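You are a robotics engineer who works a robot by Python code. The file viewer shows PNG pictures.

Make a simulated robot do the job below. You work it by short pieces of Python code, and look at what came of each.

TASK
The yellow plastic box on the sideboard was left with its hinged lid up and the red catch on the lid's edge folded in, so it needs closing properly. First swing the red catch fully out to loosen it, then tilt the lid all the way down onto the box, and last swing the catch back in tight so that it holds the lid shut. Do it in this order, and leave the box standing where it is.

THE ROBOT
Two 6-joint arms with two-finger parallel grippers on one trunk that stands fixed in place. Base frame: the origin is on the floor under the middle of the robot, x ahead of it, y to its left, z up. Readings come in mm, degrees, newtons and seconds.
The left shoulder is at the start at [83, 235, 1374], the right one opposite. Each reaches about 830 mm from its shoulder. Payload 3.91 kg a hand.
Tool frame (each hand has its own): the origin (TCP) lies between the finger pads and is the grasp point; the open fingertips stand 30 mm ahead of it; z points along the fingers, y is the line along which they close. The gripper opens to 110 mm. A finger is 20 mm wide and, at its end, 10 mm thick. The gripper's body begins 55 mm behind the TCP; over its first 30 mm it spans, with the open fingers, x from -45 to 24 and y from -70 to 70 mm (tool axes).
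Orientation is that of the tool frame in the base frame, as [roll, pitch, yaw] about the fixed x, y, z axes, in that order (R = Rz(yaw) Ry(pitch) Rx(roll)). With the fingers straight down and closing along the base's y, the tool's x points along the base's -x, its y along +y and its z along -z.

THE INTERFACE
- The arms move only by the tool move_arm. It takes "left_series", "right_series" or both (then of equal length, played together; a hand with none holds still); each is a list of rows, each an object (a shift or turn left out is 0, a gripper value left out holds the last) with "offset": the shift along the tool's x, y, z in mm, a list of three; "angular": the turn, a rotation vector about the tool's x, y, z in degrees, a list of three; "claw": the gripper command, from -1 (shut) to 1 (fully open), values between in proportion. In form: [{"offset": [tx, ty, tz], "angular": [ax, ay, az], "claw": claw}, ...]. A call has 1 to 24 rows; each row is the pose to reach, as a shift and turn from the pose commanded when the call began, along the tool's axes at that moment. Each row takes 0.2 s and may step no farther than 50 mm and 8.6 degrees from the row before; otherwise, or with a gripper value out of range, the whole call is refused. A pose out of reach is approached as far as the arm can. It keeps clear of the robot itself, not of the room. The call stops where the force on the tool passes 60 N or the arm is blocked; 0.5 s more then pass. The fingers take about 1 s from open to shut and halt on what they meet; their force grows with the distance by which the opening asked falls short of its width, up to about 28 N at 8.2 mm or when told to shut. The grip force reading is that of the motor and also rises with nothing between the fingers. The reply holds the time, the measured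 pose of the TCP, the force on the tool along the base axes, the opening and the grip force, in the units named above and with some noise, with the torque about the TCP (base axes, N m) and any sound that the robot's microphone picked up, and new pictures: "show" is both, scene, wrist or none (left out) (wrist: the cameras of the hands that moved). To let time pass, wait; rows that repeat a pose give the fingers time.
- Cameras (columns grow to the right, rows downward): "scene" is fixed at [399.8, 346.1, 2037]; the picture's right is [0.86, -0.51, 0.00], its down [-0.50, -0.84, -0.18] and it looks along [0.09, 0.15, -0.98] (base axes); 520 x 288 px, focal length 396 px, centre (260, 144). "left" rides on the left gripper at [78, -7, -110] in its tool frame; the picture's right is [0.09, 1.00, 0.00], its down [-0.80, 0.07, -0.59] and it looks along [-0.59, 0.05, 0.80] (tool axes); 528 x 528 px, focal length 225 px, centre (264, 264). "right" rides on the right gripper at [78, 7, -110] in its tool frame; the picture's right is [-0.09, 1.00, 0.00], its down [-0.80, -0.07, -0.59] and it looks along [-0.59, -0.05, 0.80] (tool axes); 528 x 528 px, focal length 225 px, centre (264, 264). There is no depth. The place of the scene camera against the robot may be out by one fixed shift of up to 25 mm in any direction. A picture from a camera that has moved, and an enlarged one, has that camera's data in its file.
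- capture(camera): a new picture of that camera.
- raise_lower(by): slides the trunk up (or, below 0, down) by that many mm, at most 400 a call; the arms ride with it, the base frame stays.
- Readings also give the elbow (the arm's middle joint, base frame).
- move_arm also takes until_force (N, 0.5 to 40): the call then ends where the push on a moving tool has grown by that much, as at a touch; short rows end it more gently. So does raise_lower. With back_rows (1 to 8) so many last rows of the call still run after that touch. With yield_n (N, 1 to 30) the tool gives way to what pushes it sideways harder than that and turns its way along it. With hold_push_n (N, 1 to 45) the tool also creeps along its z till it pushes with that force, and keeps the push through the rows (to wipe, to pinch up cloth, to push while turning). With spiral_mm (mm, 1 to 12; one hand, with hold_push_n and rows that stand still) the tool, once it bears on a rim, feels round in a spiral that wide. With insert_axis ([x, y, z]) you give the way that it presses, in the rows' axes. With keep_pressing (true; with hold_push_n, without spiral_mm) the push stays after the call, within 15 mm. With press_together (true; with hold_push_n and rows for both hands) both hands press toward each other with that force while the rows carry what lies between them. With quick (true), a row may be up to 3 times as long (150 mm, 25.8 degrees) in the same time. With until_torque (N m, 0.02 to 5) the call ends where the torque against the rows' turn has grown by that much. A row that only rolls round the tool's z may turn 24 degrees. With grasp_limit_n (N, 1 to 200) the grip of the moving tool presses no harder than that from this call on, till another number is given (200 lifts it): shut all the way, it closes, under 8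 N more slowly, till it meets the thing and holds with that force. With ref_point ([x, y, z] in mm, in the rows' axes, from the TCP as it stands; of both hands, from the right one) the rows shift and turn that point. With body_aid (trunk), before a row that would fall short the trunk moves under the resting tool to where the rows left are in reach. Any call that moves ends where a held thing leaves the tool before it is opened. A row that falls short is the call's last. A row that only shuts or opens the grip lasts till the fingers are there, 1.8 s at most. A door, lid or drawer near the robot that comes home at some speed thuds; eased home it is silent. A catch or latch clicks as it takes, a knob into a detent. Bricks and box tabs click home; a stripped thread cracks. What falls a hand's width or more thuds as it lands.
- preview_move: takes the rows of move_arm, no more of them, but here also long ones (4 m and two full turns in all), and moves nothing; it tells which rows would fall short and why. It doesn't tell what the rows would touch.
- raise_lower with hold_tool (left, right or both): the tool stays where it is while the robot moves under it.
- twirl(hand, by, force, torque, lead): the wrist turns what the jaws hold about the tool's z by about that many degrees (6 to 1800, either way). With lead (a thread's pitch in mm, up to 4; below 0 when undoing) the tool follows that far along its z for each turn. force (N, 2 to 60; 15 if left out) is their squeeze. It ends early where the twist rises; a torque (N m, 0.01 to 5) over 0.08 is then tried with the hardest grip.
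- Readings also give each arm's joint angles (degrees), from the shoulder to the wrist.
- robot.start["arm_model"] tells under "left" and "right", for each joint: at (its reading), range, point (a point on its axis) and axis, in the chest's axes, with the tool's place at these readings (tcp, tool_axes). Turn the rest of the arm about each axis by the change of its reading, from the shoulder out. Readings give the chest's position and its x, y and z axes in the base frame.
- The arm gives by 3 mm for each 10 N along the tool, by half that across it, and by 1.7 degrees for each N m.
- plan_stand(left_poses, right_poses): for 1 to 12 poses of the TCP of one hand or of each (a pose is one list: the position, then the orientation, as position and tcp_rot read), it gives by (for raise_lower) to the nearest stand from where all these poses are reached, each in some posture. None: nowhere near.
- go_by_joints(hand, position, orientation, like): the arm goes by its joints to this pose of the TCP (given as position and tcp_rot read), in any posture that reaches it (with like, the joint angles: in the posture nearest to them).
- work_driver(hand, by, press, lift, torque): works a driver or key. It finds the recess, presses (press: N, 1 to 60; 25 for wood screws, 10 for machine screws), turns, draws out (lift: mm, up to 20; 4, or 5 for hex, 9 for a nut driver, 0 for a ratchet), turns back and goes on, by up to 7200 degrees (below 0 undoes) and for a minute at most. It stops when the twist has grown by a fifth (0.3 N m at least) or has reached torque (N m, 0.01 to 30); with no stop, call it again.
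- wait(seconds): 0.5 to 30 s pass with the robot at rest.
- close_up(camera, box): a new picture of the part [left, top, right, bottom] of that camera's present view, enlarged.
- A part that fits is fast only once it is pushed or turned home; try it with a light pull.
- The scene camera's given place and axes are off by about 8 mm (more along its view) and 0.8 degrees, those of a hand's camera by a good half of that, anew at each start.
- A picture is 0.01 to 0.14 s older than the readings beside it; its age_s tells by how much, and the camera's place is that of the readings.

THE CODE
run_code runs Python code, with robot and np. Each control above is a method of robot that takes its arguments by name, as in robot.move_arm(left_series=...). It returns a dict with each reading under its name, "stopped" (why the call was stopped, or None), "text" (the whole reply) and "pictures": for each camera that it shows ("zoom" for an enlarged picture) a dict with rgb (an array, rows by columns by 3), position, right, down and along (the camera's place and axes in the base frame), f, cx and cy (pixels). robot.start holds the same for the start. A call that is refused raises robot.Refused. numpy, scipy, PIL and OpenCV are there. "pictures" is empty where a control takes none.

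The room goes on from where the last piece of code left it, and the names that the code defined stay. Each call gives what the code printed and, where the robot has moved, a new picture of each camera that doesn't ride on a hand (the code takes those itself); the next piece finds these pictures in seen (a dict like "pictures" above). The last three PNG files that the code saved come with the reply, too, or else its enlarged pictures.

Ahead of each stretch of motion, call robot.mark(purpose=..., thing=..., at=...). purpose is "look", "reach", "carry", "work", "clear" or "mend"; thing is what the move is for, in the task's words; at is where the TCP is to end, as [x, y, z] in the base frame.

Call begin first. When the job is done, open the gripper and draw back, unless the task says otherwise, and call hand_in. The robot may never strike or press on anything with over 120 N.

Request:
begin()

```text
The code runs in /workdir/runs/start0.
t: 0.0
left_position: [392.2, 453.6, 1173.7]
left_tcp_rot: [179.9, -0.1, -179.9]
left_wrist_force: [-0.2, -0.2, -1.2]
left_moment: [-0.01, -0.01, 0.02]
left_grip_width: 110.1
left_grasp_force: 0.1
left_joint angles: [9.8, 75.8, 0.0, 116.5, 81.6, -104.6, 29.0]
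left_elbow: [135.4, 574.1, 1294.7]
right_position: [608.7, -428.3, 1116.5]
right_tcp_rot: [-179.9, 0.0, -180.0]
right_wrist_force: [-1.2, -0.8, -0.4]
right_moment: [-0.01, 0.02, 0.02]
right_grip_width: 110.0
right_grasp_force: 0.1
right_joint angles: [44.3, 35.7, 0.0, 69.2, 32.4, -115.6, -1.4]
right_elbow: [333.0, -412.4, 1198.3]
trunk travel left (down, up): [-869.0, 71.0]
chest position: [4.3, 1.5, 1373.1]
chest axes: [[1.0, 0.0, -0.0039], [0.0, 1.0, -0.0006], [0.0039, 0.0006, 1.0]]
at 0 s; pictures: scene
```

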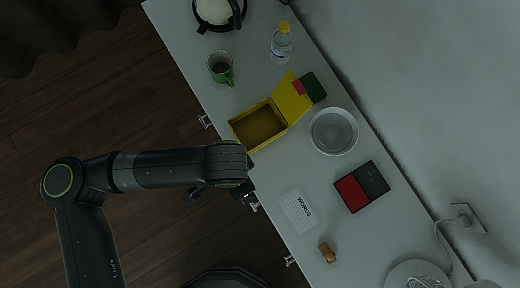

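```python
from PIL import Image
print(robot.start.keys())
print(robot.start['arm_model'])
def save(p,name,scale=1):
    im=Image.fromarray(np.asarray(p['rgb']).astype(np.uint8))
    if scale!=1: im=im.resize((int(im.width*scale),int(im.height*scale)),Image.LANCZOS)
    im.save(name)
s=robot.capture(camera='scene'); S0=s['pictures']['scene']
print({k:v for k,v in S0.items() if k!='rgb'})
z=robot.close_up(camera='scene',box=[215,55,345,165]); Z0=z['pictures']['zoom']
print({k:v for k,v in Z0.items() if k!='rgb'},Z0['rgb'].shape)
l=robot.capture(camera='left'); L0=l['pictures']['left']
print({k:v for k,v in L0.items() if k!='rgb'})
save(S0,'s0.png',2.5);save(Z0,'z0.png');save(L0,'l0.png',2)
```

```text
dict_keys(['stopped', 'text', 't', 'left_position', 'left_tcp_rot', 'left_wrist_force', 'left_moment', 'left_grip_width', 'left_grasp_force', 'left_joint angles', 'left_elbow', 'right_position', 'right_tcp_rot', 'right_wrist_force', 'right_moment', 'right_grip_width', 'right_grasp_force', 'right_joint angles', 'right_elbow', 'trunk travel left (down, up)', 'chest position', 'chest axes', 'pictures', 'arm_model'])
{'left': {'at': [9.8, 75.78, 0.0, 116.51, 81.62, -104.62, 29.03], 'range': [[-66.0, 170.0], [-23.0, 147.0], [0.0, 0.0], [2.0, 144.0], [-164.0, 164.0], [-115.0, 115.0], [-172.0, 172.0]], 'point': [[74.7, 164.2, 0.6], [77.6, 234.1, 0.9], [86.3, 335.8, -24.1], [126.1, 572.0, -79.1], [214.8, 545.4, -57.9], [381.3, 452.7, -7.2], [381.6, 452.8, -62.2]], 'axis': [[0.001, -0.9688, -0.248], [0.9847, -0.0422, 0.1688], [0.0, 0.0, 0.0], [0.1533, -0.2483, -0.9565], [-0.8445, 0.4697, -0.2573], [-0.4853, -0.8743, -0.0033], [-0.006, -0.0004, 1.0]], 'slides': [False, False, False, False, False, False, False], 'tcp': [382.4, 452.8, -197.2], 'tool_axes': [[-1.0, 0.0, -0.006], [0.0, 1.0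, 0.0004], [0.006, 0.0004, -1.0]]}, 'right': {'at': [44.29, 35.67, 0.0, 69.24, 32.44, -115.6, -1.43], 'range': [[-66.0, 170.0], [-23.0, 147.0], [0.0, 0.0], [2.0, 144.0], [-164.0, 164.0], [-115.0, 115.0], [-172.0, 172.0]], 'point': [[74.7, -165.8, 0.4], [86.8, -234.6, 5.2], [155.3, -288.9, -53.0], [329.4, -412.2, -175.0], [419.9, -425.2, -149.5], [597.0, -429.6, -62.9], [597.4, -429.5, -117.9]], 'axis': [[-0.001, -0.9691, 0.2468], [-0.7132, -0.1724, -0.6795], [0.0, 0.0, 0.0], [-0.2561, -0.8382, 0.4815], [0.8982, -0.0222, 0.4391], [-0.0245, -0.9997, -0.0005], [0.0078, 0.0004, -1.0]], 'slides': [False, False, False, False, False, False, False], 'tcp': [598.5, -429.5, -252.9], 'tool_axes': [[-1.0, -0.0005, -0.0078], [-0.0005, 1.0, 0.0004], [0.0078, 0.0004, -1.0]]}}
{'position': array([ 399.8,  346.1, 2037. ]), 'right': array([ 0.8586, -0.5127,  0.    ]), 'down': array([-0.5044, -0.8447, -0.1789]), 'along': array([ 0.0917,  0.1536, -0.9839]), 'f': 395.6, 'cx': 260.0, 'cy': 144.0, 'age_s': 0.042}
{'position': array([ 399.8,  346.1, 2037. ]), 'right': array([ 0.8586, -0.5127,  0.    ]), 'down': array([-0.5044, -0.8447, -0.1789]), 'along': array([ 0.0917,  0.1536, -0.9839]), 'f': 1035.8, 'cx': 207.6, 'cy': 233.0, 'age_s': 0.042} (288, 520, 3)
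{'position': array([ 313. ,  447.9, 1282.6]), 'right': array([-8.860e-02,  9.961e-01, -1.000e-04]), 'down': array([0.8021, 0.0714, 0.5929]), 'along': array([ 0.5905,  0.0524, -0.8053]), 'f': 225.2, 'cx': 264.0, 'cy': 264.0, 'age_s': 0.035}
at 0 s; pictures: s0.png, z0.png, l0.png
```

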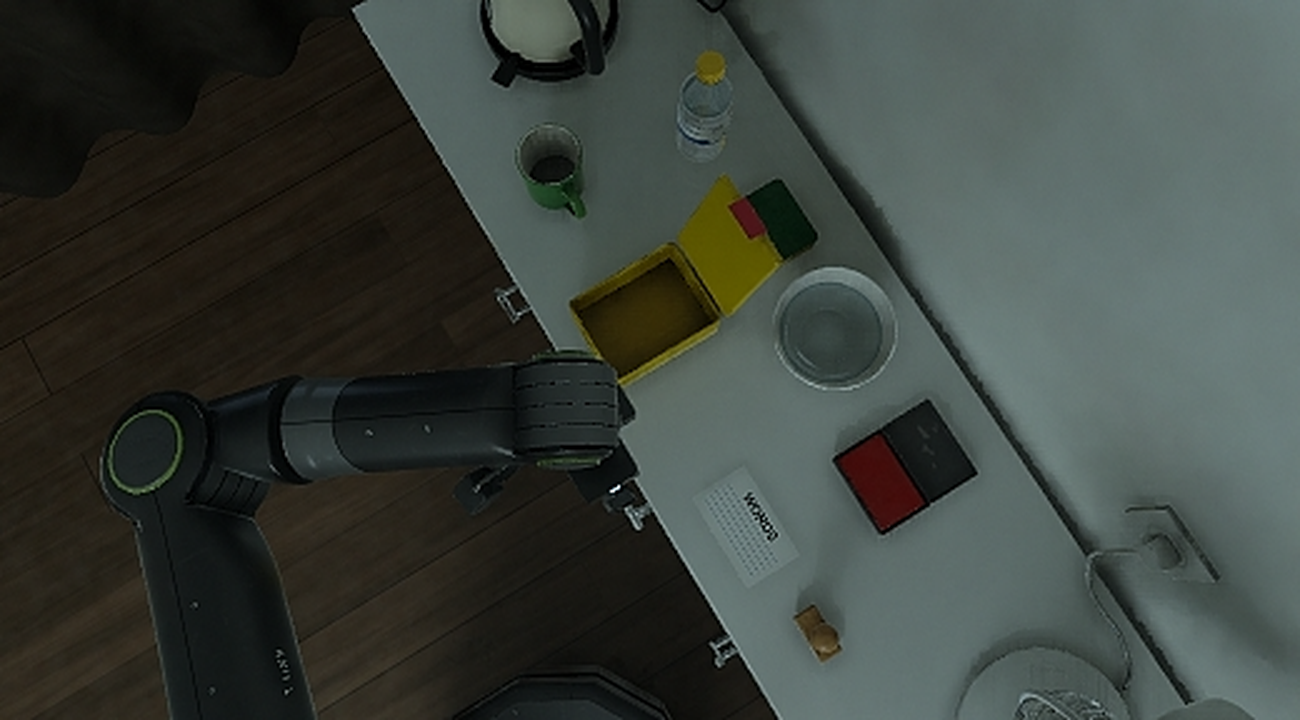

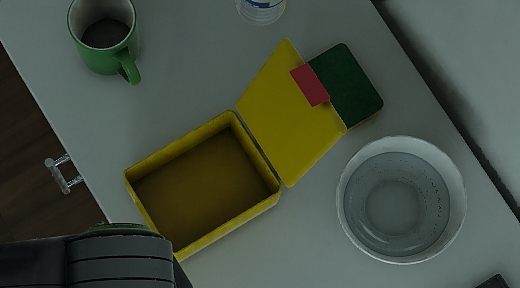

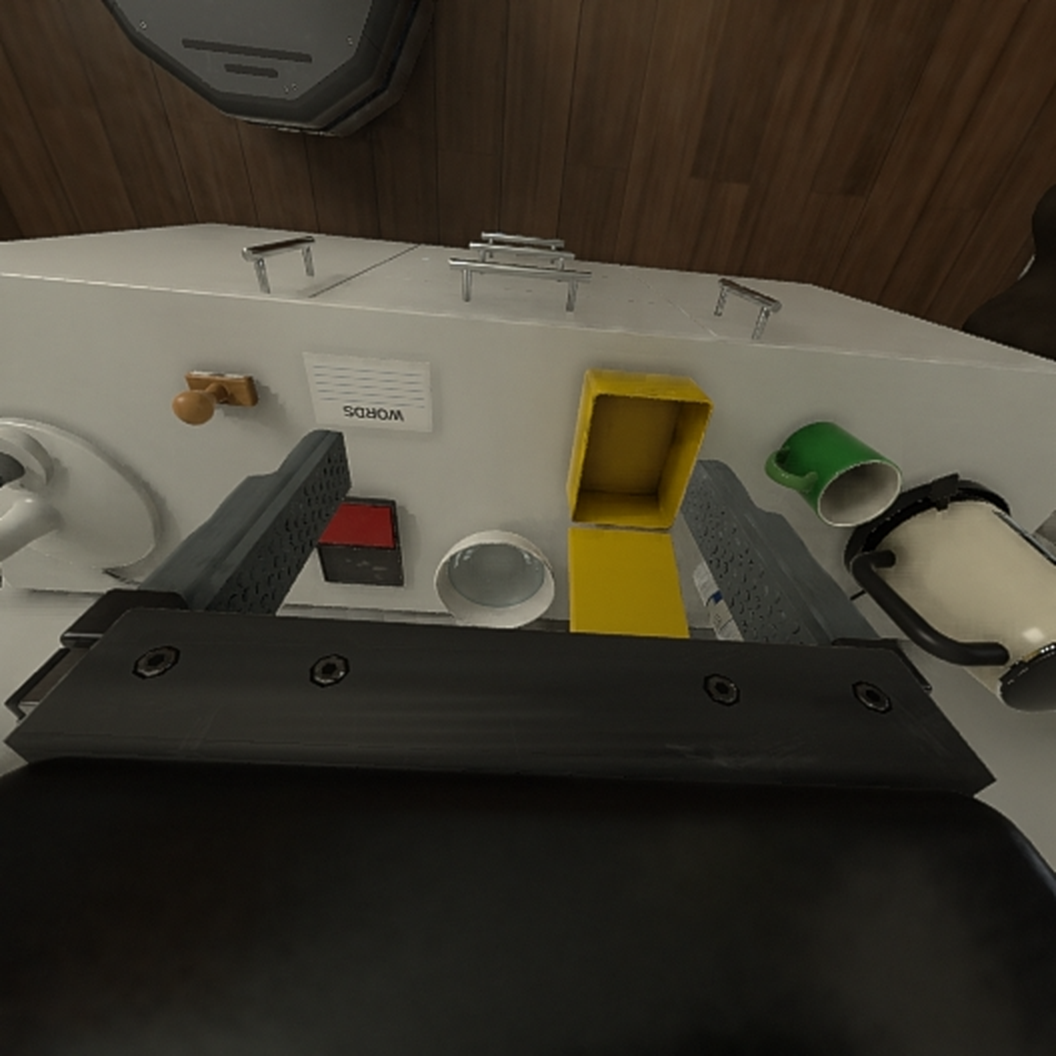

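```python
z=robot.close_up(camera='scene',box=[262,62,342,130]); Z1=z['pictures']['zoom']
print({k:v for k,v in Z1.items() if k!='rgb'},Z1['rgb'].shape)
z=robot.close_up(camera='scene',box=[215,90,305,160]); Z2=z['pictures']['zoom']
print({k:v for k,v in Z2.items() if k!='rgb'},Z2['rgb'].shape)
z=robot.close_up(camera='left',box=[240,170,400,330]); Z3=z['pictures']['zoom']
print({k:v for k,v in Z3.items() if k!='rgb'},Z3['rgb'].shape)
save(Z1,'z1.png',2.5);save(Z2,'z2.png',2.5);save(Z3,'z3.png',2)
```

```text
{'position': array([ 399.8,  346.1, 2037. ]), 'right': array([ 0.8586, -0.5127,  0.    ]), 'down': array([-0.5044, -0.8447, -0.1789]), 'along': array([ 0.0917,  0.1536, -0.9839]), 'f': 1675.6, 'cx': 82.1, 'cy': 347.3, 'age_s': 0.042} (288, 520, 3)
{'position': array([ 399.8,  346.1, 2037. ]), 'right': array([ 0.8586, -0.5127,  0.    ]), 'down': array([-0.5044, -0.8447, -0.1789]), 'along': array([ 0.0917,  0.1536, -0.9839]), 'f': 1627.8, 'cx': 260.0, 'cy': 222.2, 'age_s': 0.042} (288, 520, 3)
{'position': array([ 313. ,  447.9, 1282.6]), 'right': array([-8.860e-02,  9.961e-01, -1.000e-04]), 'down': array([0.8021, 0.0714, 0.5929]), 'along': array([ 0.5905,  0.0524, -0.8053]), 'f': 743.0, 'cx': 79.2, 'cy': 310.2, 'age_s': 0.035} (528, 528, 3)
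at 0 s; pictures: z1.png, z2.png, z3.png
```

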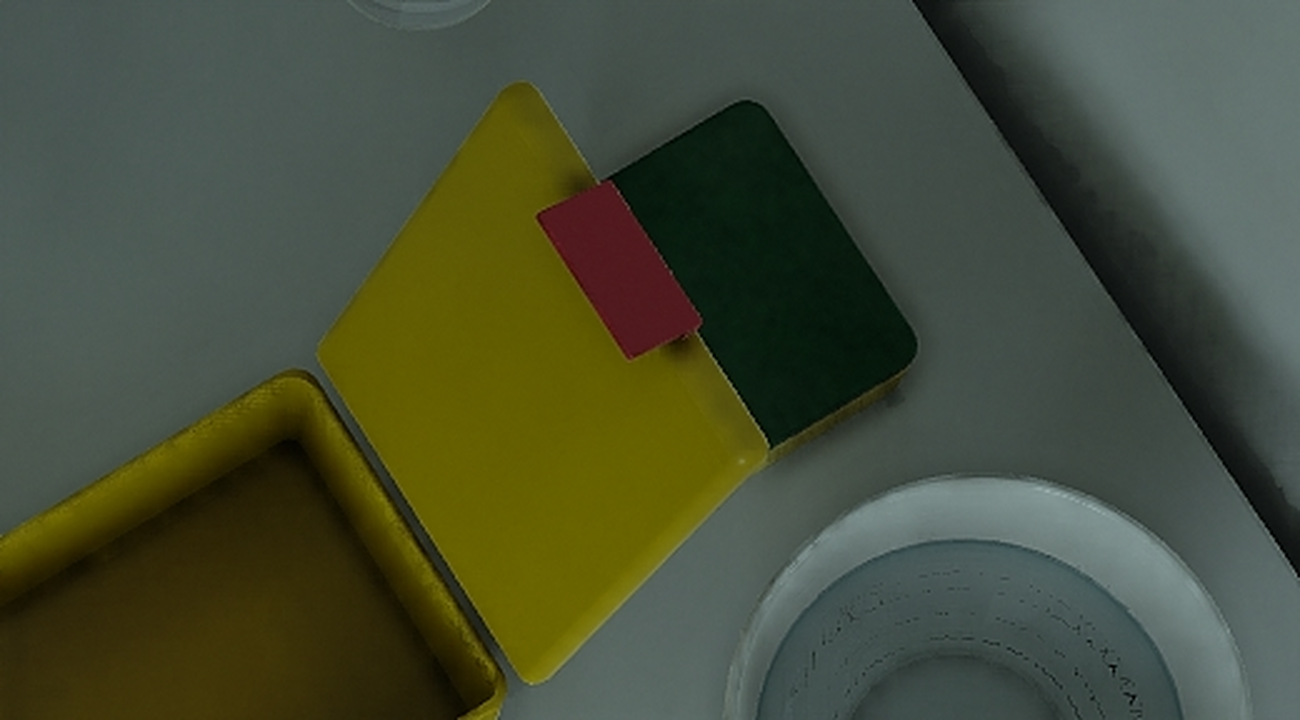

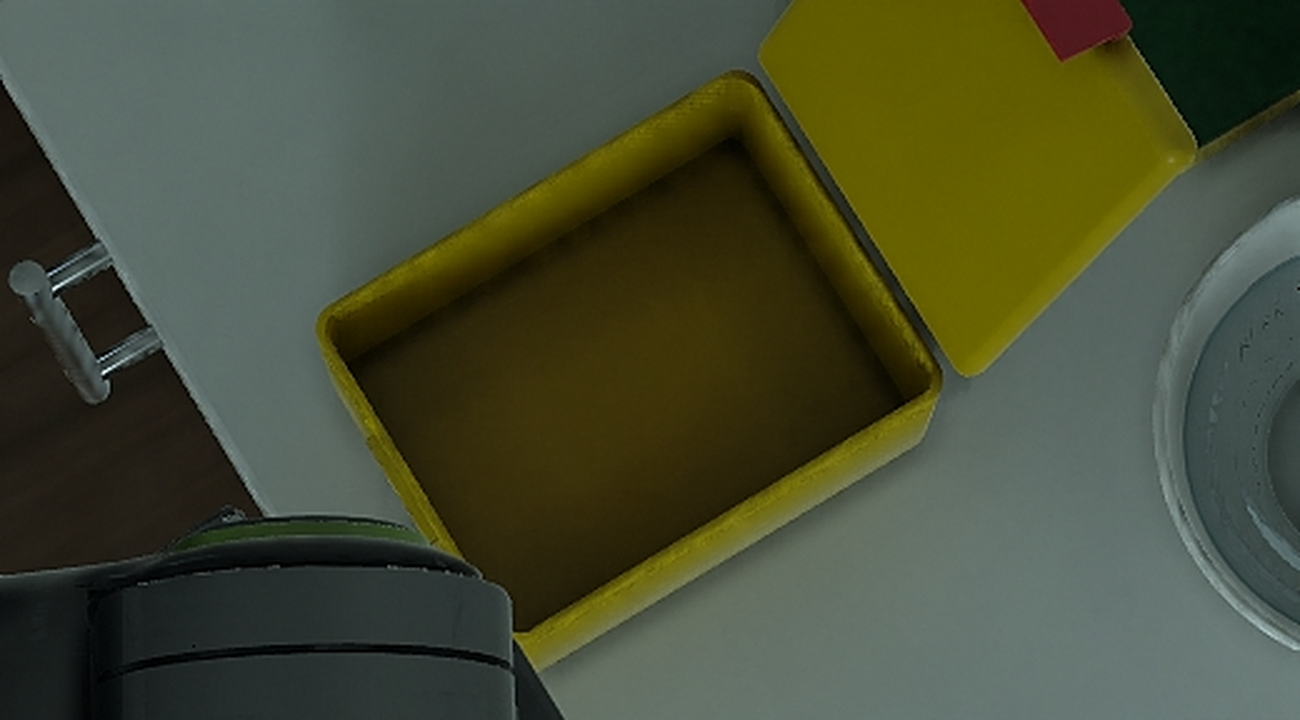

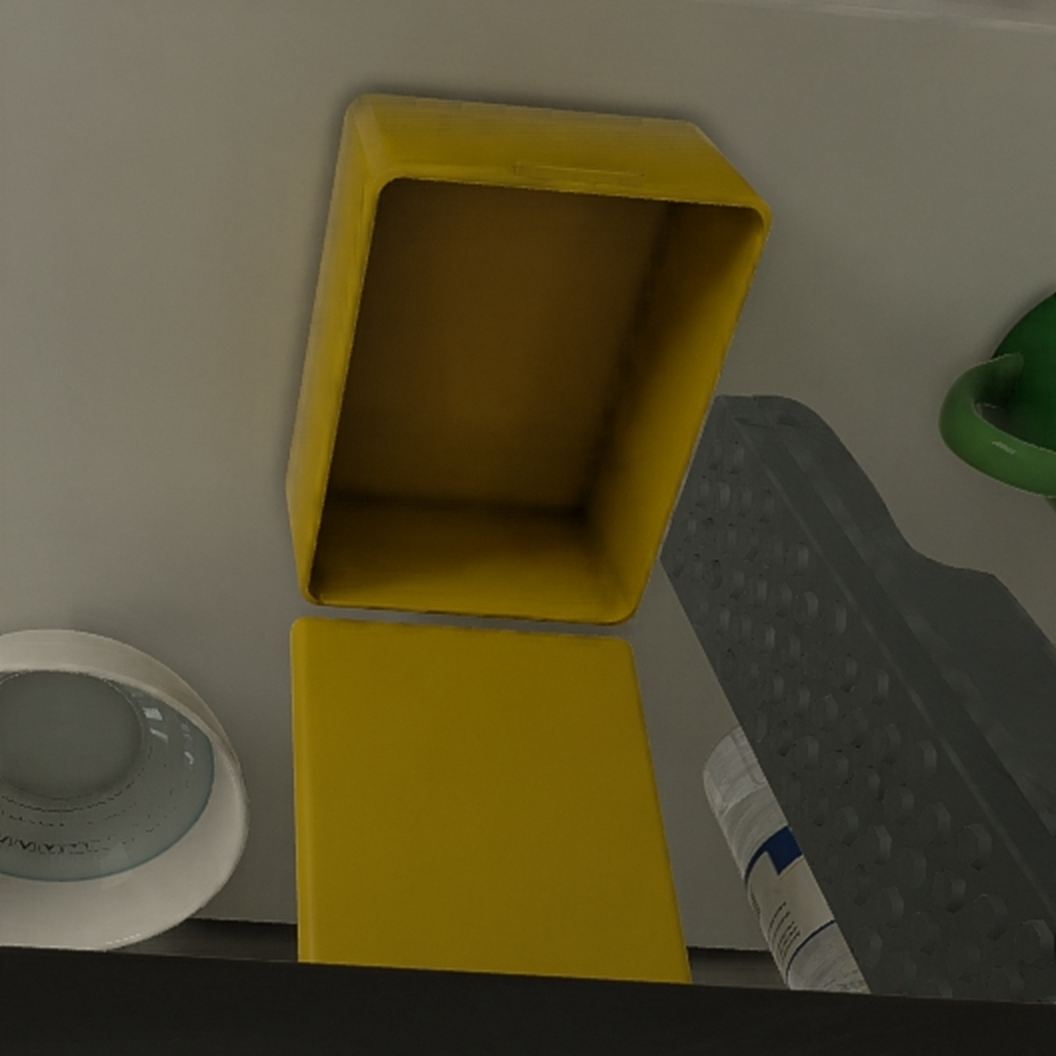

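```python
def ray(p,u,v,s=1):
    u=(u+0.5)/s-0.5 if False else u/s; v=v/s
    d=p['along']+p['right']*(u-p['cx'])/p['f']+p['down']*(v-p['cy'])/p['f']
    return np.array(p['position'],float),d/np.linalg.norm(d)
def tri(*rays):
    A=np.zeros((3,3));b=np.zeros(3)
    for o,d in rays:
        M=np.eye(3)-np.outer(d,d);A+=M;b+=M@o
    x=np.linalg.solve(A,b)
    return x,[round(float(np.linalg.norm(np.cross(x-o,d))),1) for o,d in rays]
def atz(r,z):
    o,d=r; return o+d*(z-o[2])/d[2]
def proj(p,X,s=1):
    d=np.asarray(X,float)-p['position']
    zc=d@p['along']
    return np.stack([p['cx']+p['f']*(d@p['right'])/zc,p['cy']+p['f']*(d@p['down'])/zc],-1)*s
np.set_printoptions(precision=1,suppress=True)
pairs={'rim front-left':((318,320),(772,207)),
'rim back-left':((745,68),(634,626)),
'rim back-right':((945,385),(303,604)),
'rim front-right':((518,645),(378,172)),
'lid low left':((757,55),(632,637)),
'lid low right':((968,382),(291,617)),
'in floor back-left':((737,138),(585,515)),
'bottom back right':((925,440),(285,492)),
}
for k,(a,b) in pairs.items():
    print(k,*tri(ray(Z2,*a,2.5),ray(Z3,*b,2)))
# card corners
for a,b in [((745,466),(432,432)),((695,499),(430,362)),((748,588),(303,352)),((799,555),(316,425))]:
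    print('card',*tri(ray(S0,*a,2.5),ray(L0,*b,2)))
r=robot.capture(camera='right');R0=r['pictures']['right'];save(R0,'r0.png',2)
```

```text
rim front-left [461.2 645.  849.6] [1.1, 1.1]
rim back-left [610.2 643.1 860.3] [0.1, 0.1]
rim back-right [610.7 527.  860.9] [1.9, 1.9]
rim front-right [463.8 528.9 839.9] [0.9, 0.9]
lid low left [615.8 644.6 859.2] [0.2, 0.2]
lid low right [617.1 524.1 860.4] [2.3, 2.3]
in floor back-left [609.  642.3 788.9] [0.2, 0.2]
bottom back right [608.8 525.8 789.6] [2.4, 2.4]
card [546.7 359.4 791.1] [4.5, 4.5]
card [471.8 356.9 774.8] [4.6, 4.6]
card [467.5 231.7 800.8] [6.3, 6.3]
card [542.5 233.9 809.5] [5.2, 5.2]
at 0 s; pictures: r0.png
```

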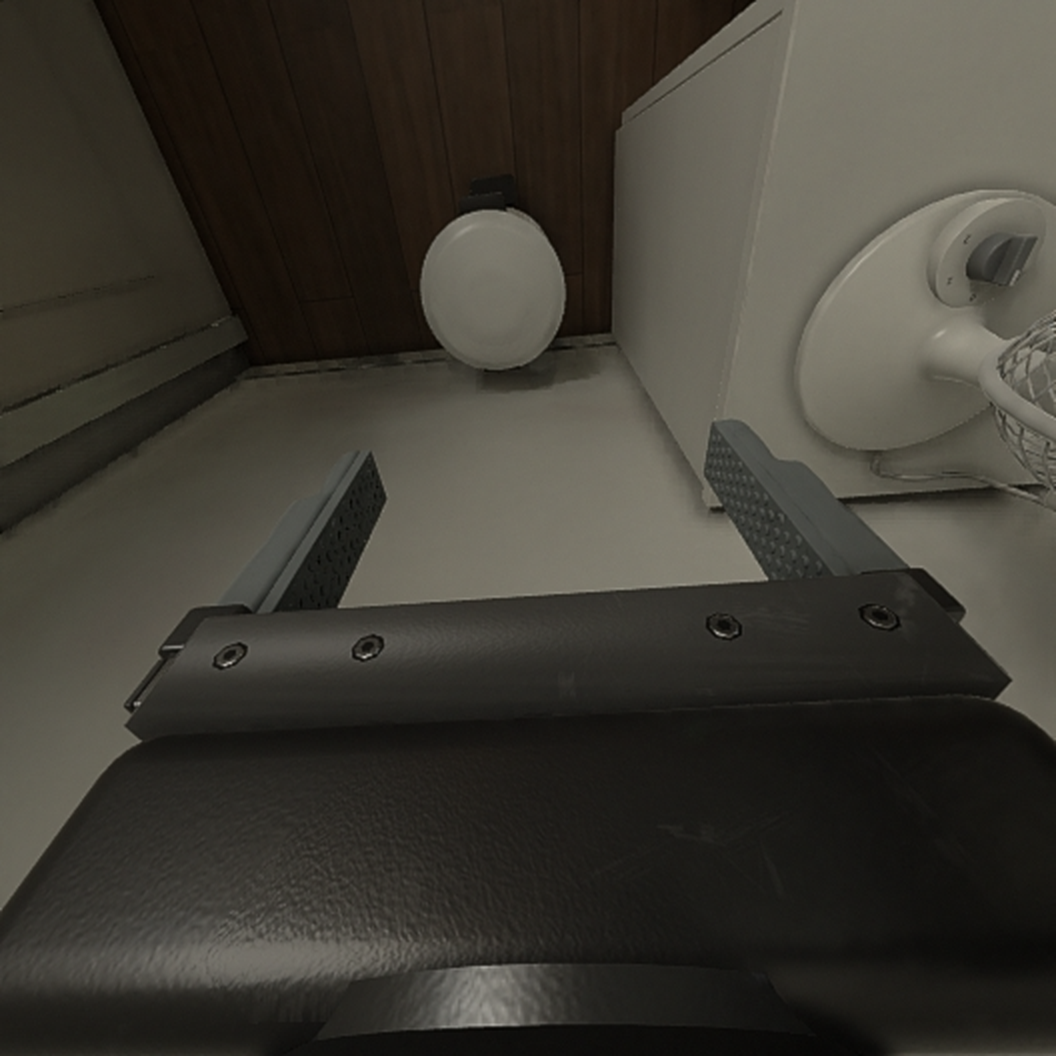

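```python
def aty(r,y):
    o,d=r; return o+d*(y-o[1])/d[1]
print(aty(ray(Z1,524,74,2.5),644.6),aty(ray(Z1,773,457,2.5),524.1))
for zz in (980,990,1000,1010,1020):
    print(zz,atz(ray(Z1,524,74,2.5),zz),atz(ray(Z1,773,457,2.5),zz),'catch',[atz(ray(Z1,*q,2.5),zz) for q in [(610,180),(702,322),(536,215),(631,361)]])
z=robot.close_up(camera='scene',box=[280,70,320,102]); Z4=z['pictures']['zoom']
print({k:v for k,v in Z4.items() if k!='rgb'},Z4['rgb'].shape)
def saveg(p,name,scale=1,g=0.6):
    a=(255*(np.asarray(p['rgb'])/255.)**g).astype(np.uint8)
    save({'rgb':a},name,scale)
saveg(Z4,'z4.png',2.5)
z=robot.close_up(camera='left',box=[285,175,365,225]); Z5=z['pictures']['zoom']
saveg(Z5,'z5.png',2,0.8)
```

```text
[ 674.3  644.6 1004.9] [ 674.3  524.1 1007.3]
980 [680.9 651.8 980. ] [681.6 528.8 980. ] catch [array([685., 615., 980.]), array([685.1, 569.4, 980. ]), array([663.1, 616.8, 980. ]), array([663.5, 569.9, 980. ])]
990 [678.3 648.9 990. ] [678.9 527.1 990. ] catch [array([682.3, 612.5, 990. ]), array([682.4, 567.3, 990. ]), array([660.6, 614.3, 990. ]), array([661. , 567.8, 990. ])]
1000 [ 675.6  646.  1000. ] [ 676.2  525.4 1000. ] catch [array([ 679.6,  609.9, 1000. ]), array([ 679.7,  565.2, 1000. ]), array([ 658.1,  611.7, 1000. ]), array([ 658.5,  565.7, 1000. ])]
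1010 [ 673.   643.1 1010. ] [ 673.6  523.6 1010. ] catch [array([ 676.9,  607.4, 1010. ]), array([ 677. ,  563.1, 1010. ]), array([ 655.6,  609.1, 1010. ]), array([ 656. ,  563.6, 1010. ])]
1020 [ 670.3  640.2 1020. ] [ 670.9  521.9 1020. ] catch [array([ 674.2,  604.8, 1020. ]), array([ 674.3,  561. , 1020. ]), array([ 653.1,  606.6, 1020. ]), array([ 653.5,  561.5, 1020. ])]
{'position': array([ 399.8,  346.1, 2037. ]), 'right': array([ 0.9, -0.5,  0. ]), 'down': array([-0.5, -0.8, -0.2]), 'along': array([ 0.1,  0.2, -1. ]), 'f': 3560.7, 'cx': -100.0, 'cy': 666.0, 'age_s': 0.042} (288, 520, 3)
at 0 s; pictures: z4.png, z5.png
```

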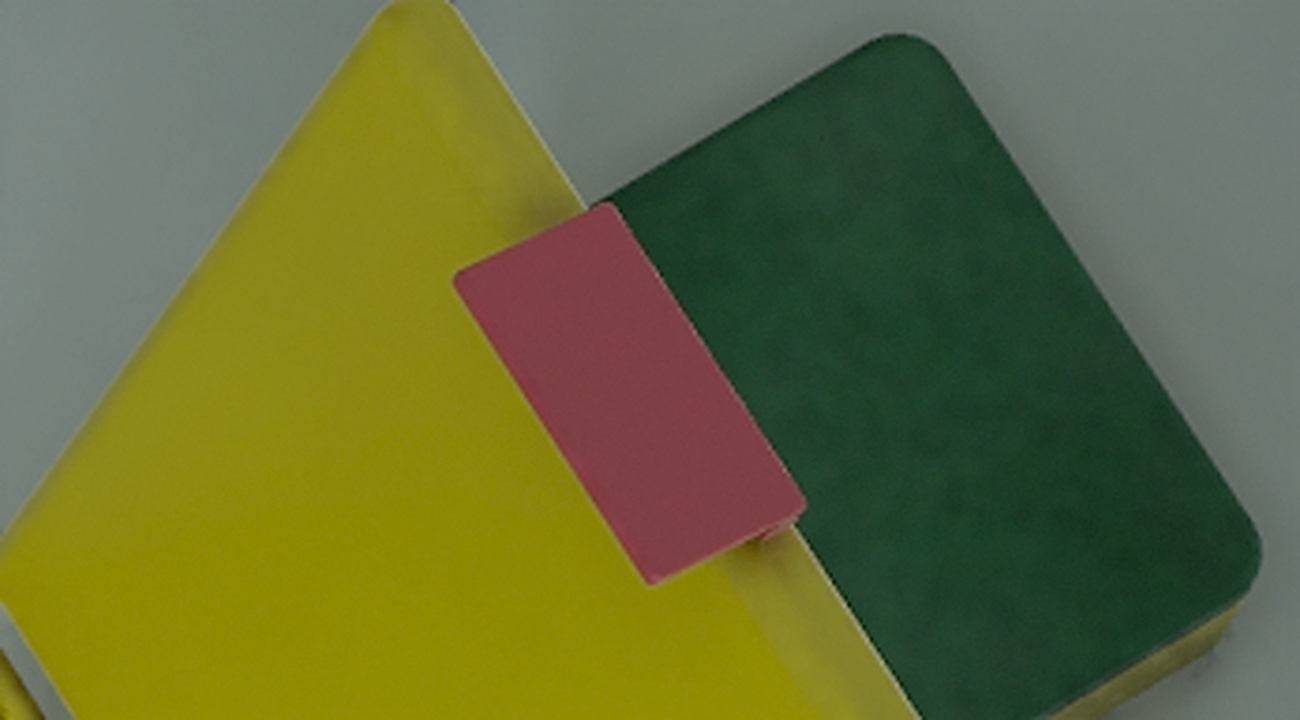

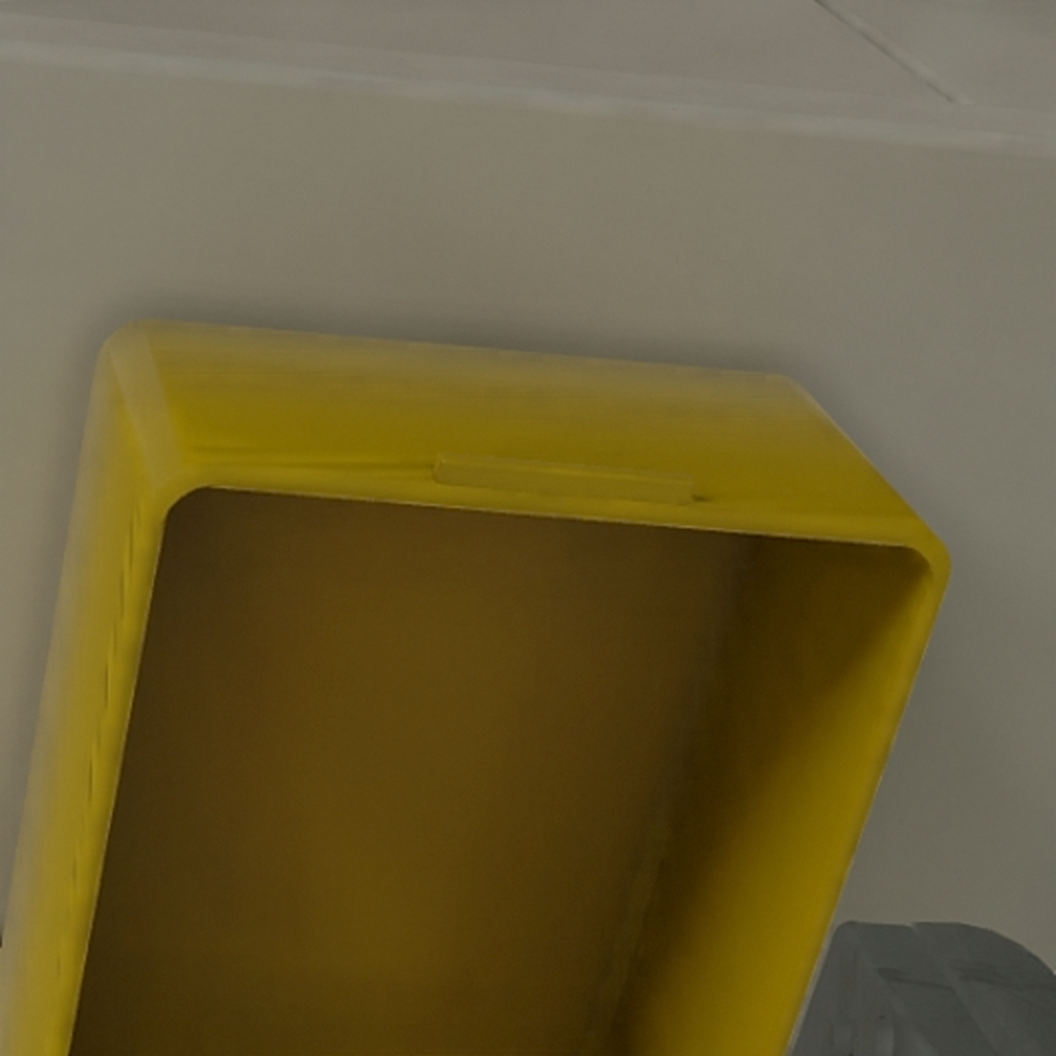

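```python
from scipy.spatial.transform import Rotation as Rot
from scipy.optimize import least_squares
AM=robot.start['arm_model']['left']
C0=np.array(robot.start['chest position']);CA=np.array(robot.start['chest axes']).T
def fk(q,dz=0,pts=False):
    R=np.eye(3);t=np.zeros(3);P=[]
    for i in range(7):
        a=np.array(AM['axis'][i]);p=np.array(AM['point'][i])
        P.append(CA@(R@p+t)+C0+[0,0,dz])
        if np.linalg.norm(a)<.5: continue
        Ri=Rot.from_rotvec(a/np.linalg.norm(a)*np.radians(q[i]-AM['at'][i])).as_matrix()
        t=t+R@(p-Ri@p);R=R@Ri
    pos=CA@(R@np.array(AM['tcp'])+t)+C0+[0,0,dz]; Rt=CA@R@np.array(AM['tool_axes']).T
    return (pos,Rt,P) if pts else (pos,Rt)
idx=[0,1,3,4,5,6]
def ik(pos,Rt,q0,dz=0):
    lo=np.array([AM['range'][i][0] for i in idx]);hi=np.array([AM['range'][i][1] for i in idx])
    def full(x):
        q=np.zeros(7);q[idx]=x;return q
    def f(x):
        p,R=fk(full(x),dz)
        return np.r_[p-pos,200*Rot.from_matrix(R@Rt.T).as_rotvec()]
    r=least_squares(f,np.clip(np.array(q0)[idx],lo+.01,hi-.01),bounds=(lo,hi))
    return full(r.x),np.linalg.norm(r.fun)
def Rp(a):
    # fingers pointing a degrees below +x, closing along y
    a=np.radians(a);z=np.array([np.cos(a),0,-np.sin(a)]);y=np.array([0,1.,0]);return np.c_[np.cross(y,z),y,z]
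def dirv(a):
    a=np.radians(a);return np.array([-np.cos(a),0,np.sin(a)])
print(fk(AM['at']))
H=np.array([613,585,860.]);
for dz in (0,-100,-200,-300):
    q=np.array(AM['at']);print('dz',dz)
    p0=np.array([392,453,1173+dz])
    K=H+160*dirv(112)
    seq=[]
    tgt=K+10*dirv(20)-30*Rp(15)[:,2]
    for s_ in np.linspace(0.1,1,10): seq.append((p0+(tgt-p0)*s_,90-75*s_,s_>.95 or abs(s_-.5)<.01))
    for ph in range(10,111,10): seq.append((K+10*dirv(20+ph)-30*Rp(15+ph)[:,2],15+ph,ph in(50,90,110)))
    for th in np.linspace(112,0,12)[1:]:
        a=125-(112-th)*0.7
        seq.append((H+160*dirv(th)+10*dirv(th+15)-30*Rp(a)[:,2],a,th<1 or 48<th<55))
    for p,a,pr in seq:
        q,e=ik(p,Rp(a),q,dz)
        if pr: print('  ',p,round(a),q,round(e,1),'elbow',fk(q,dz,True)[2][3])
# wall, bottle, mug
print('back edge',atz(ray(S0,900,285,2.5),790),'front edge',atz(ray(S0,450,180,2.5),790))
print('bottle base',atz(ray(S0,700,140,2.5),790),'cap',[atz(ray(S0,711,65,2.5),h) for h in (980,1000,1020)])
print('mug',tri(ray(S0,549,156,2.5),ray(L0,860,492,2)))
```

```text
(array([ 385.9,  454.2, 1174.1]), array([[-1.,  0.,  0.],
       [-0.,  1., -0.],
       [-0., -0., -1.]]))
dz 0
   [ 513.3  519.  1096.3] 52 [  2.5  64.    0.  100.1  57.9 -59.9  11.2] 0.0 elbow [ 109.8  550.  1221. ]
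   [ 634.6  585.  1019.5] 15 [ 17.   43.4   0.   52.8 119.4 -20.9 -81.4] 0.0 elbow [ 192.8  471.3 1138.4]
   [ 656.8  585.  1044.9] 65 [ 44.3  44.7   0.   36.9  45.  -68.9 -26.1] 0.0 elbow [ 316.4  455.7 1225.7]
   [ 684.1  585.  1046.7] 105 [ 65.9  38.3   0.    7.1  15.9 -80.  -27.1] 75.5 elbow [ 394.9  398.6 1309.2]
   [ 696.6  585.  1040.6] 125 [ 66.6  35.6   0.    7.1   6.8 -87.8 -26.6] 126.6 elbow [ 402.1  383.8 1307. ]
   [ 504.  585. 1023.] 82 [ 57.   48.1   0.    2.   37.  -81.9 -43.8] 68.5 elbow [ 348.4  457.2 1291.6]
   [422.7 585.  884.4] 47 [  23.    45.1    0.     2.   118.6  -60.1 -103.6] 82.9 elbow [ 221.5  475.3 1158.1]
dz -100
   [ 513.3  519.  1046.3] 52 [  3.9  71.5   0.  103.   63.5 -61.3  15.2] 0.0 elbow [ 112.9  567.1 1163.8]
   [ 634.6  585.  1019.5] 15 [ 14.2  52.5   0.   70.4  85.9 -20.4 -36.5] 0.0 elbow [ 170.3  509.7 1073.4]
   [ 656.8  585.  1044.9] 65 [ 47.2  49.8   0.   47.9  45.7 -81.8 -19.7] 0.0 elbow [ 314.5  475.4 1155.6]
   [ 684.1  585.  1046.7] 105 [ 74.2  41.1   0.    7.1  12.6 -89.9 -28.4] 64.9 elbow [ 401.9  401.4 1260.4]
   [ 696.6  585.  1040.6] 125 [ 74.3  38.    0.    7.1   3.2 -97.3 -28.9] 115.3 elbow [ 409.6  385.6 1254.8]
   [ 504.  585. 1023.] 82 [ 67.1  52.5   0.    2.   31.  -94.4 -43. ] 83.8 elbow [ 356.1  464.7 1251.3]
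   [422.7 585.  884.4] 47 [ 28.9  53.7   0.    2.  108.5 -75.5 -93. ] 125.4 elbow [ 235.6  506.6 1110.3]
dz -200
   [513.3 519.  996.3] 52 [  5.8  79.    0.  104.5  69.9 -62.1  17.8] 0.0 elbow [ 115.6  578.5 1109.1]
   [ 634.6  585.  1019.5] 15 [ 15.8  62.3   0.   79.9  72.2 -26.1 -11.6] 0.0 elbow [ 166.8  541.9 1025.3]
   [ 656.8  585.  1044.9] 65 [ 56.   53.5   0.   49.5  44.9 -92.4 -18.1] 0.0 elbow [ 329.6  481.3 1104.2]
   [ 684.1  585.  1046.7] 105 [ 82.9  43.3   0.    7.1   8.5 -98.1 -29.7] 64.6 elbow [ 402.4  400.9 1212.5]
   [ 696.6  585.  1040.6] 125 [  82.3   40.     0.     7.1   -1.3 -105.2  -31.6] 113.6 elbow [ 411.4  384.5 1203.8]
   [ 504.  585. 1023.] 82 [  78.7   56.     0.     2.    23.5 -104.4  -42.3] 87.2 elbow [ 356.1  465.7 1213.8]
   [422.7 585.  884.4] 47 [ 38.8  62.1   0.    2.   95.9 -88.7 -82.3] 155.0 elbow [ 252.6  528.2 1075.6]
dz -300
   [513.3 519.  946.3] 52 [  8.5  85.8   0.  104.7  76.7 -63.2  18.9] 0.0 elbow [ 117.8  583.7 1052.2]
   [ 634.6  585.  1019.5] 15 [ 21.7  71.2   0.   83.4  71.7 -33.8  -1.7] 0.0 elbow [174.7 561.4 981.6]
   [ 656.8  585.  1044.9] 65 [  70.2   54.8    0.    42.8   39.2 -100.5  -20.9] 0.0 elbow [ 352.7  470.5 1071.3]
   [ 684.1  585.  1046.7] 105 [  91.9   45.     0.     7.1    3.7 -104.2  -31.2] 74.6 elbow [ 396.6  396.8 1163.8]
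   [ 696.6  585.  1040.6] 125 [  90.7   41.5    0.     7.1   -6.7 -111.3  -34.7] 121.6 elbow [ 407.5  380.4 1152.6]
   [ 504.  585. 1023.] 82 [  91.5   58.3    0.     2.    14.8 -112.   -41.6] 78.2 elbow [ 347.8  460.  1176.3]
   [422.7 585.  884.4] 47 [ 53.4  69.3   0.    2.   80.  -99.6 -72.3] 170.7 elbow [ 266.1  537.3 1050.6]
back edge [845.7 459.3 790. ] front edge [412.7 884.9 790. ]
bottle base [726.5 762.9 790. ] cap [array([735. , 770.9, 980. ]), array([ 728.7,  762.8, 1000. ]), array([ 722.3,  754.8, 1020. ])]
mug (array([529.5, 810.2, 885. ]), [2.3, 2.3])
at 0 s; pictures: none, as the robot has not moved
```

```python
def Rf(psi,beta):
    y=dirv(psi+90);b=np.radians(beta)
    z=np.cos(b)*np.array([0,1.,0])-np.sin(b)*dirv(psi)
    return np.c_[np.cross(y,z),y,z]
from scipy.spatial.transform import Slerp
def slerp(Ra,Rb,s): return Ra@Rot.from_rotvec(Rot.from_matrix(Ra.T@Rb).as_rotvec()*s).as_matrix()
for dz in (0,-100,-200):
  for b0,b1 in ((20,5),):
    q=np.array(AM['at']);print('dz',dz)
    p0=np.array([392,453,1173+dz])
    K=H+160*dirv(112)
    seq=[]
    R1=Rf(15,b0);tgt=K+24*dirv(20)-25*R1[:,2]
    for s_ in np.linspace(0.1,1,10): seq.append((p0+(tgt-p0)*s_,slerp(Rp(90),R1,s_),s_>.95 or abs(s_-.5)<.01 or abs(s_-.2)<.01))
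    for s_ in np.linspace(0.1,1,10):
        R=Rf(15+130*s_,b0+(b1-b0)*s_);seq.append((K+(24-16*s_)*dirv(20+100*s_)-25*R[:,2],R,s_>.95 or abs(s_-.5)<.01))
    for s_ in np.linspace(0.1,1,10):
        th=112*(1-s_);R=Rf(th+33,b1+(60-b1)*s_**2)
        seq.append((H+168*dirv(th)-25*R[:,2],R,s_>.95 or abs(s_-.5)<.01 or abs(s_-.3)<.01 or abs(s_-.8)<.01))
    R=Rf(25,80);seq.append((np.array([445,585,825])-30*R[:,2],R,True))
    for p,R,pr in seq:
        q,e=ik(p,R,q,dz)
        if pr: print('  ',p,q,round(e,1),'elbow',fk(q,dz,True)[2][3])
```

```text
dz 0
   [ 442.   474.7 1142.2] [  15.5   58.6    0.   112.3   49.3 -115.    11.5] 19.9 elbow [ 169.8  530.8 1205.6]
   [ 517.1  507.3 1095.9] [  23.    32.7    0.    97.1  -10.8 -110.6  -23.9] 0.0 elbow [ 233.9  416.1 1113.3]
   [ 642.1  561.5 1018.8] [ 35.   20.1   0.   40.1 -71.6 -62.1  -2. ] 0.0 elbow [ 305.   336.9 1119.7]
   [ 666.5  560.6 1028.7] [ 55.9  19.8   0.    7.1 -65.3 -68.5 -57.9] 15.1 elbow [ 393.2  310.3 1215.8]
   [ 678.7  560.1 1016.5] [  54.4   18.6    0.     7.1  -71.6  -71.9 -119.1] 50.2 elbow [ 388.6  305.2 1205.7]
   [ 580.8  560.4 1028.6] [  36.5   19.8    0.    42.7  -62.3  -85.6 -102.9] 0.0 elbow [ 312.4  333.8 1124.9]
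   [ 518.9  561.3 1007.3] [ 21.   22.4   0.   69.5 -49.4 -87.7 -91.2] 0.0 elbow [ 228.2  361.  1080. ]
   [448.5 565.9 937.3] [ -1.4  29.2   0.   89.  -26.5 -66.5 -60.7] 0.0 elbow [  90.   406.5 1067.4]
   [426.8 572.5 871.8] [-11.4  32.3   0.   78.2 -32.8 -23.8 -30.2] 0.0 elbow [  29.4  421.9 1080.3]
   [418.2 579.8 837.5] [ -9.6  35.6   0.   58.4 -10.3  14.6 -46.7] 0.0 elbow [  41.7  439.  1090.1]
dz -100
   [ 442.   474.7 1062.2] [  16.6   61.9    0.   113.2   53.6 -115.    13.4] 22.5 elbow [ 170.4  540.4 1124.1]
   [ 517.1  507.3 1045.9] [  25.9   36.3    0.   100.6   -8.1 -115.   -25.7] 8.3 elbow [ 246.6  432.  1032.9]
   [ 642.1  561.5 1018.8] [ 32.4  24.    0.   63.4 -59.1 -68.9 -23.7] 0.0 elbow [ 290.   361.5 1018.6]
   [ 666.5  560.6 1028.7] [ 50.6  22.5   0.   36.3 -58.3 -80.7 -80.7] 0.0 elbow [ 372.9  332.7 1093.7]
   [ 678.7  560.1 1016.5] [  61.5   20.5    0.     7.1  -71.3  -78.4 -126.4] 17.3 elbow [ 409.5  306.8 1147.4]
   [ 580.8  560.4 1028.6] [  35.2   23.6    0.    63.6  -59.   -93.4 -121.1] 0.0 elbow [ 304.3  356.6 1027.9]
   [ 518.9  561.3 1007.3] [  22.8   27.6    0.    85.   -45.   -98.4 -104.8] 0.0 elbow [236.1 388.7 997.5]
   [448.5 565.9 937.3] [ -1.1  38.7   0.  105.1 -15.7 -82.2 -65.8] 0.0 elbow [ 92.8 454.4 999.6]
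   [426.8 572.5 871.8] [-16.6  43.1   0.   98.7 -14.3 -38.8 -39. ] 0.0 elbow [   5.3  472.9 1025.3]
   [418.2 579.8 837.5] [-19.4  46.3   0.   83.6  20.5  -1.8 -65.8] 0.0 elbow [  -6.4  486.  1042.3]
dz -200
   [442.  474.7 982.2] [  17.8   65.1    0.   113.9   57.7 -115.    15.1] 24.8 elbow [ 171.1  548.7 1042.7]
   [517.1 507.3 995.9] [  27.9   40.7    0.   103.5   -4.  -115.   -26.2] 29.6 elbow [251.6 452.1 954.4]
   [ 642.1  561.5 1018.8] [ 35.8  28.6   0.   75.7 -50.6 -76.1 -38.5] 0.0 elbow [304.  383.5 942.6]
   [ 666.5  560.6 1028.7] [ 52.3  25.9   0.   51.5 -54.6 -87.9 -96.3] 0.0 elbow [ 376.2  349.8 1009.1]
   [ 678.7  560.1 1016.5] [  61.1   23.1    0.    25.5  -68.8  -85.6 -144.3] 0.0 elbow [ 406.8  322.  1050.3]
   [ 580.8  560.4 1028.6] [  39.4   27.9    0.    74.6  -56.8  -99.5 -135.2] 0.0 elbow [321.4 376.3 955.1]
   [ 518.9  561.3 1007.3] [  28.7   33.6    0.    94.2  -41.7 -108.  -116.5] 0.0 elbow [263.4 416.4 932.4]
   [448.5 565.9 937.3] [  3.   51.6   0.  116.   -2.7 -96.7 -65.6] 0.0 elbow [114.3 509.5 957.1]
   [426.8 572.5 871.8] [-20.1  60.3   0.  113.5  -3.1 -51.6 -32.2] 0.0 elbow [   8.3  537.4 1008.4]
   [418.2 579.8 837.5] [-27.5  63.1   0.  100.6 -13.9 -13.2 -14.6] 0.0 elbow [ -17.8  543.  1032.9]
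at 0 s; pictures: none, as the robot has not moved
```

```python
def rotm(rpy): return Rot.from_euler('xyz',rpy,degrees=True).as_matrix()
def rpy(R): return Rot.from_matrix(R).as_euler('xyz',degrees=True)
P0=np.array(robot.start['left_position']);RR0=rotm(robot.start['left_tcp_rot'])
def toolx(p,u,v,s,x,P,R):
    o,d=ray(p,u,v,s);o=R.T@(o-P);d=R.T@d
    return o+d*(x-o[0])/d[0]
for uv in [(716,397),(800,402),(850,450),(910,548),(990,573),(1050,635),(1040,960)]:
    print(uv,toolx(Z3,*uv,2,10,P0,RR0))
for uv in [(662,555),(868,990)]:
    print(uv,toolx(Z3,*uv,2,-10,P0,RR0))
dz=-200
R1=Rf(15,12);pre=np.array([640,512,1008.])-30*R1[:,2]
q1,e=ik(pre,R1,[35.8,28.6,0,75.7,-50.6,-76.1,-38.5],dz);print(q1,e)
q0=np.array(AM['at'])
for s_ in np.linspace(0,1,11):
    p,R,P=fk(q0+(q1-q0)*s_,dz,True);print(p,(R[:,2]*100),P[3])
K=H+160*dirv(112)
poses=[list(pre)+list(rpy(R1))]
for p,R in [(K+8*dirv(120),Rf(145,0)),(H+168*dirv(60),Rf(93,15)),(H+168*dirv(0),Rf(33,60))]:
    poses.append(list(p-25*R[:,2])+list(rpy(R)))
print(robot.plan_stand(left_poses=[[float(x) for x in p] for p in poses])['text'])
```

```text
(716, 397) [10.  59.9 32.6]
(800, 402) [10.  69.3 33.1]
(850, 450) [10.  70.9 23.1]
(910, 548) [10.  69.7  5. ]
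(990, 573) [10.  75.7  1.7]
(1050, 635) [10.  76.8 -7.4]
(1040, 960) [ 10.   57.7 -44.5]
(662, 555) [-10.   59.8  32.2]
(868, 990) [-10.   59.4 -30.4]
[ 38.1  17.1   0.   75.  -66.8 -85.4 -37.6] 2.5026239426730372e-12
[385.9 454.2 974.1] [   0.2   -0.  -100. ] [ 130.1  573.5 1093.2]
[433.8 480.5 964.5] [ 16.1  10.2 -98.2] [ 145.5  562.  1062.3]
[475.2 506.4 958.6] [ 27.8  22.2 -93.5] [ 163.2  546.8 1033.7]
[509.6 529.8 955.1] [ 35.1  35.1 -86.8] [ 182.7  528.1 1007.9]
[537.3 548.6 953.5] [ 38.3  48.3 -78.7] [203.3 505.9 985.2]
[559.3 560.8 953.7] [ 38.   60.9 -69.6] [224.7 480.5 966. ]
[577.1 564.9 956.4] [ 35.2  72.4 -59.4] [246.2 452.1 950.5]
[592.3 559.7 962.6] [ 30.9  82.1 -48. ] [267.2 421.1 938.7]
[606.2 544.6 973.1] [ 26.4  89.8 -35.2] [287.  387.8 930.9]
[619.9 519.  988.7] [ 22.5  95.1 -21. ] [305.2 352.6 926.8]
[ 634.   482.7 1009.6] [20.1 97.8 -5.4] [321.2 315.9 926.4]
by: None
at 0 s; pictures: scene
```

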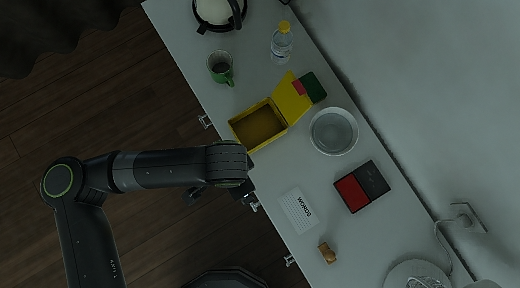

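```python
def ps(*pr): return robot.plan_stand(left_poses=[[float(x) for x in list(p)+list(rpy(R))] for p,R in pr])['text']
for p in poses: print(np.array(p),robot.plan_stand(left_poses=[[float(x) for x in p]])['text'])
def Rz(a): return Rot.from_euler('z',a,degrees=True).as_matrix()
def Rx(a): return Rot.from_euler('x',a,degrees=True).as_matrix()
for yaw in (0,5,10,15,20):
  for psi in (120,150):
    R=Rz(-yaw)@Rf(psi,0);p=np.array([685,585,1015])-30*R[:,2]
    print(yaw,psi,ps((p,R)),ik(p,R,[61,23,0,25,-68,-85,-144],-200))
```

```text
[ 634.   482.7 1009.6   93.2  -14.7  167.6] by: -300.0
[ 676.9  560.  1015.3  -90.   -35.     0. ] by: None
[ 529.3  560.9 1012.  -168.6  -74.7   78.9] by: -100.0
[426.8 572.5 871.8 119.4 -15.8 115.8] by: -100.0
0 120 by: None (array([  57.9,   22.4,    0. ,   30.6,  -71.4,  -82.9, -120.5]), np.float64(4.3495407814011267e-13))
0 150 by: None (array([  57.9,   22.4,    0. ,   30.6,  -71.4,  -82.9, -150.5]), np.float64(2.4947736467827933e-13))
5 120 by: -300.0 (array([  51.9,   23. ,    0. ,   42.8,  -69.2,  -80.1, -126.6]), np.float64(9.417693143486412e-13))
5 150 by: -300.0 (array([  51.9,   23. ,    0. ,   42.9,  -69.2,  -80.1, -156.6]), np.float64(1.4539304501443748e-12))
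10 120 by: -300.0 (array([  47.3,   23.7,    0. ,   51.7,  -66.6,  -76.8, -130.8]), np.float64(4.663555403018177e-13))
10 150 by: -300.0 (array([  47.3,   23.7,    0. ,   51.7,  -66.6,  -76.8, -160.8]), np.float64(4.449742792349458e-13))
15 120 by: -300.0 (array([  43.5,   24.7,    0. ,   58.8,  -63.5,  -73.3, -134.2]), np.float64(2.618625323757092e-13))
15 150 by: -300.0 (array([  43.5,   24.7,    0. ,   58.8,  -63.5,  -73.3, -164.2]), np.float64(3.4898385622915665e-13))
20 120 by: -300.0 (array([  40.1,   25.9,    0. ,   64.7,  -59.9,  -69.8, -137. ]), np.float64(4.748903650924419e-13))
20 150 by: -300.0 (array([  40.1,   25.9,    0. ,   64.7,  -59.9,  -69.8, -167. ]), np.float64(2.677523513643811e-13))
at 0 s; pictures: scene
```

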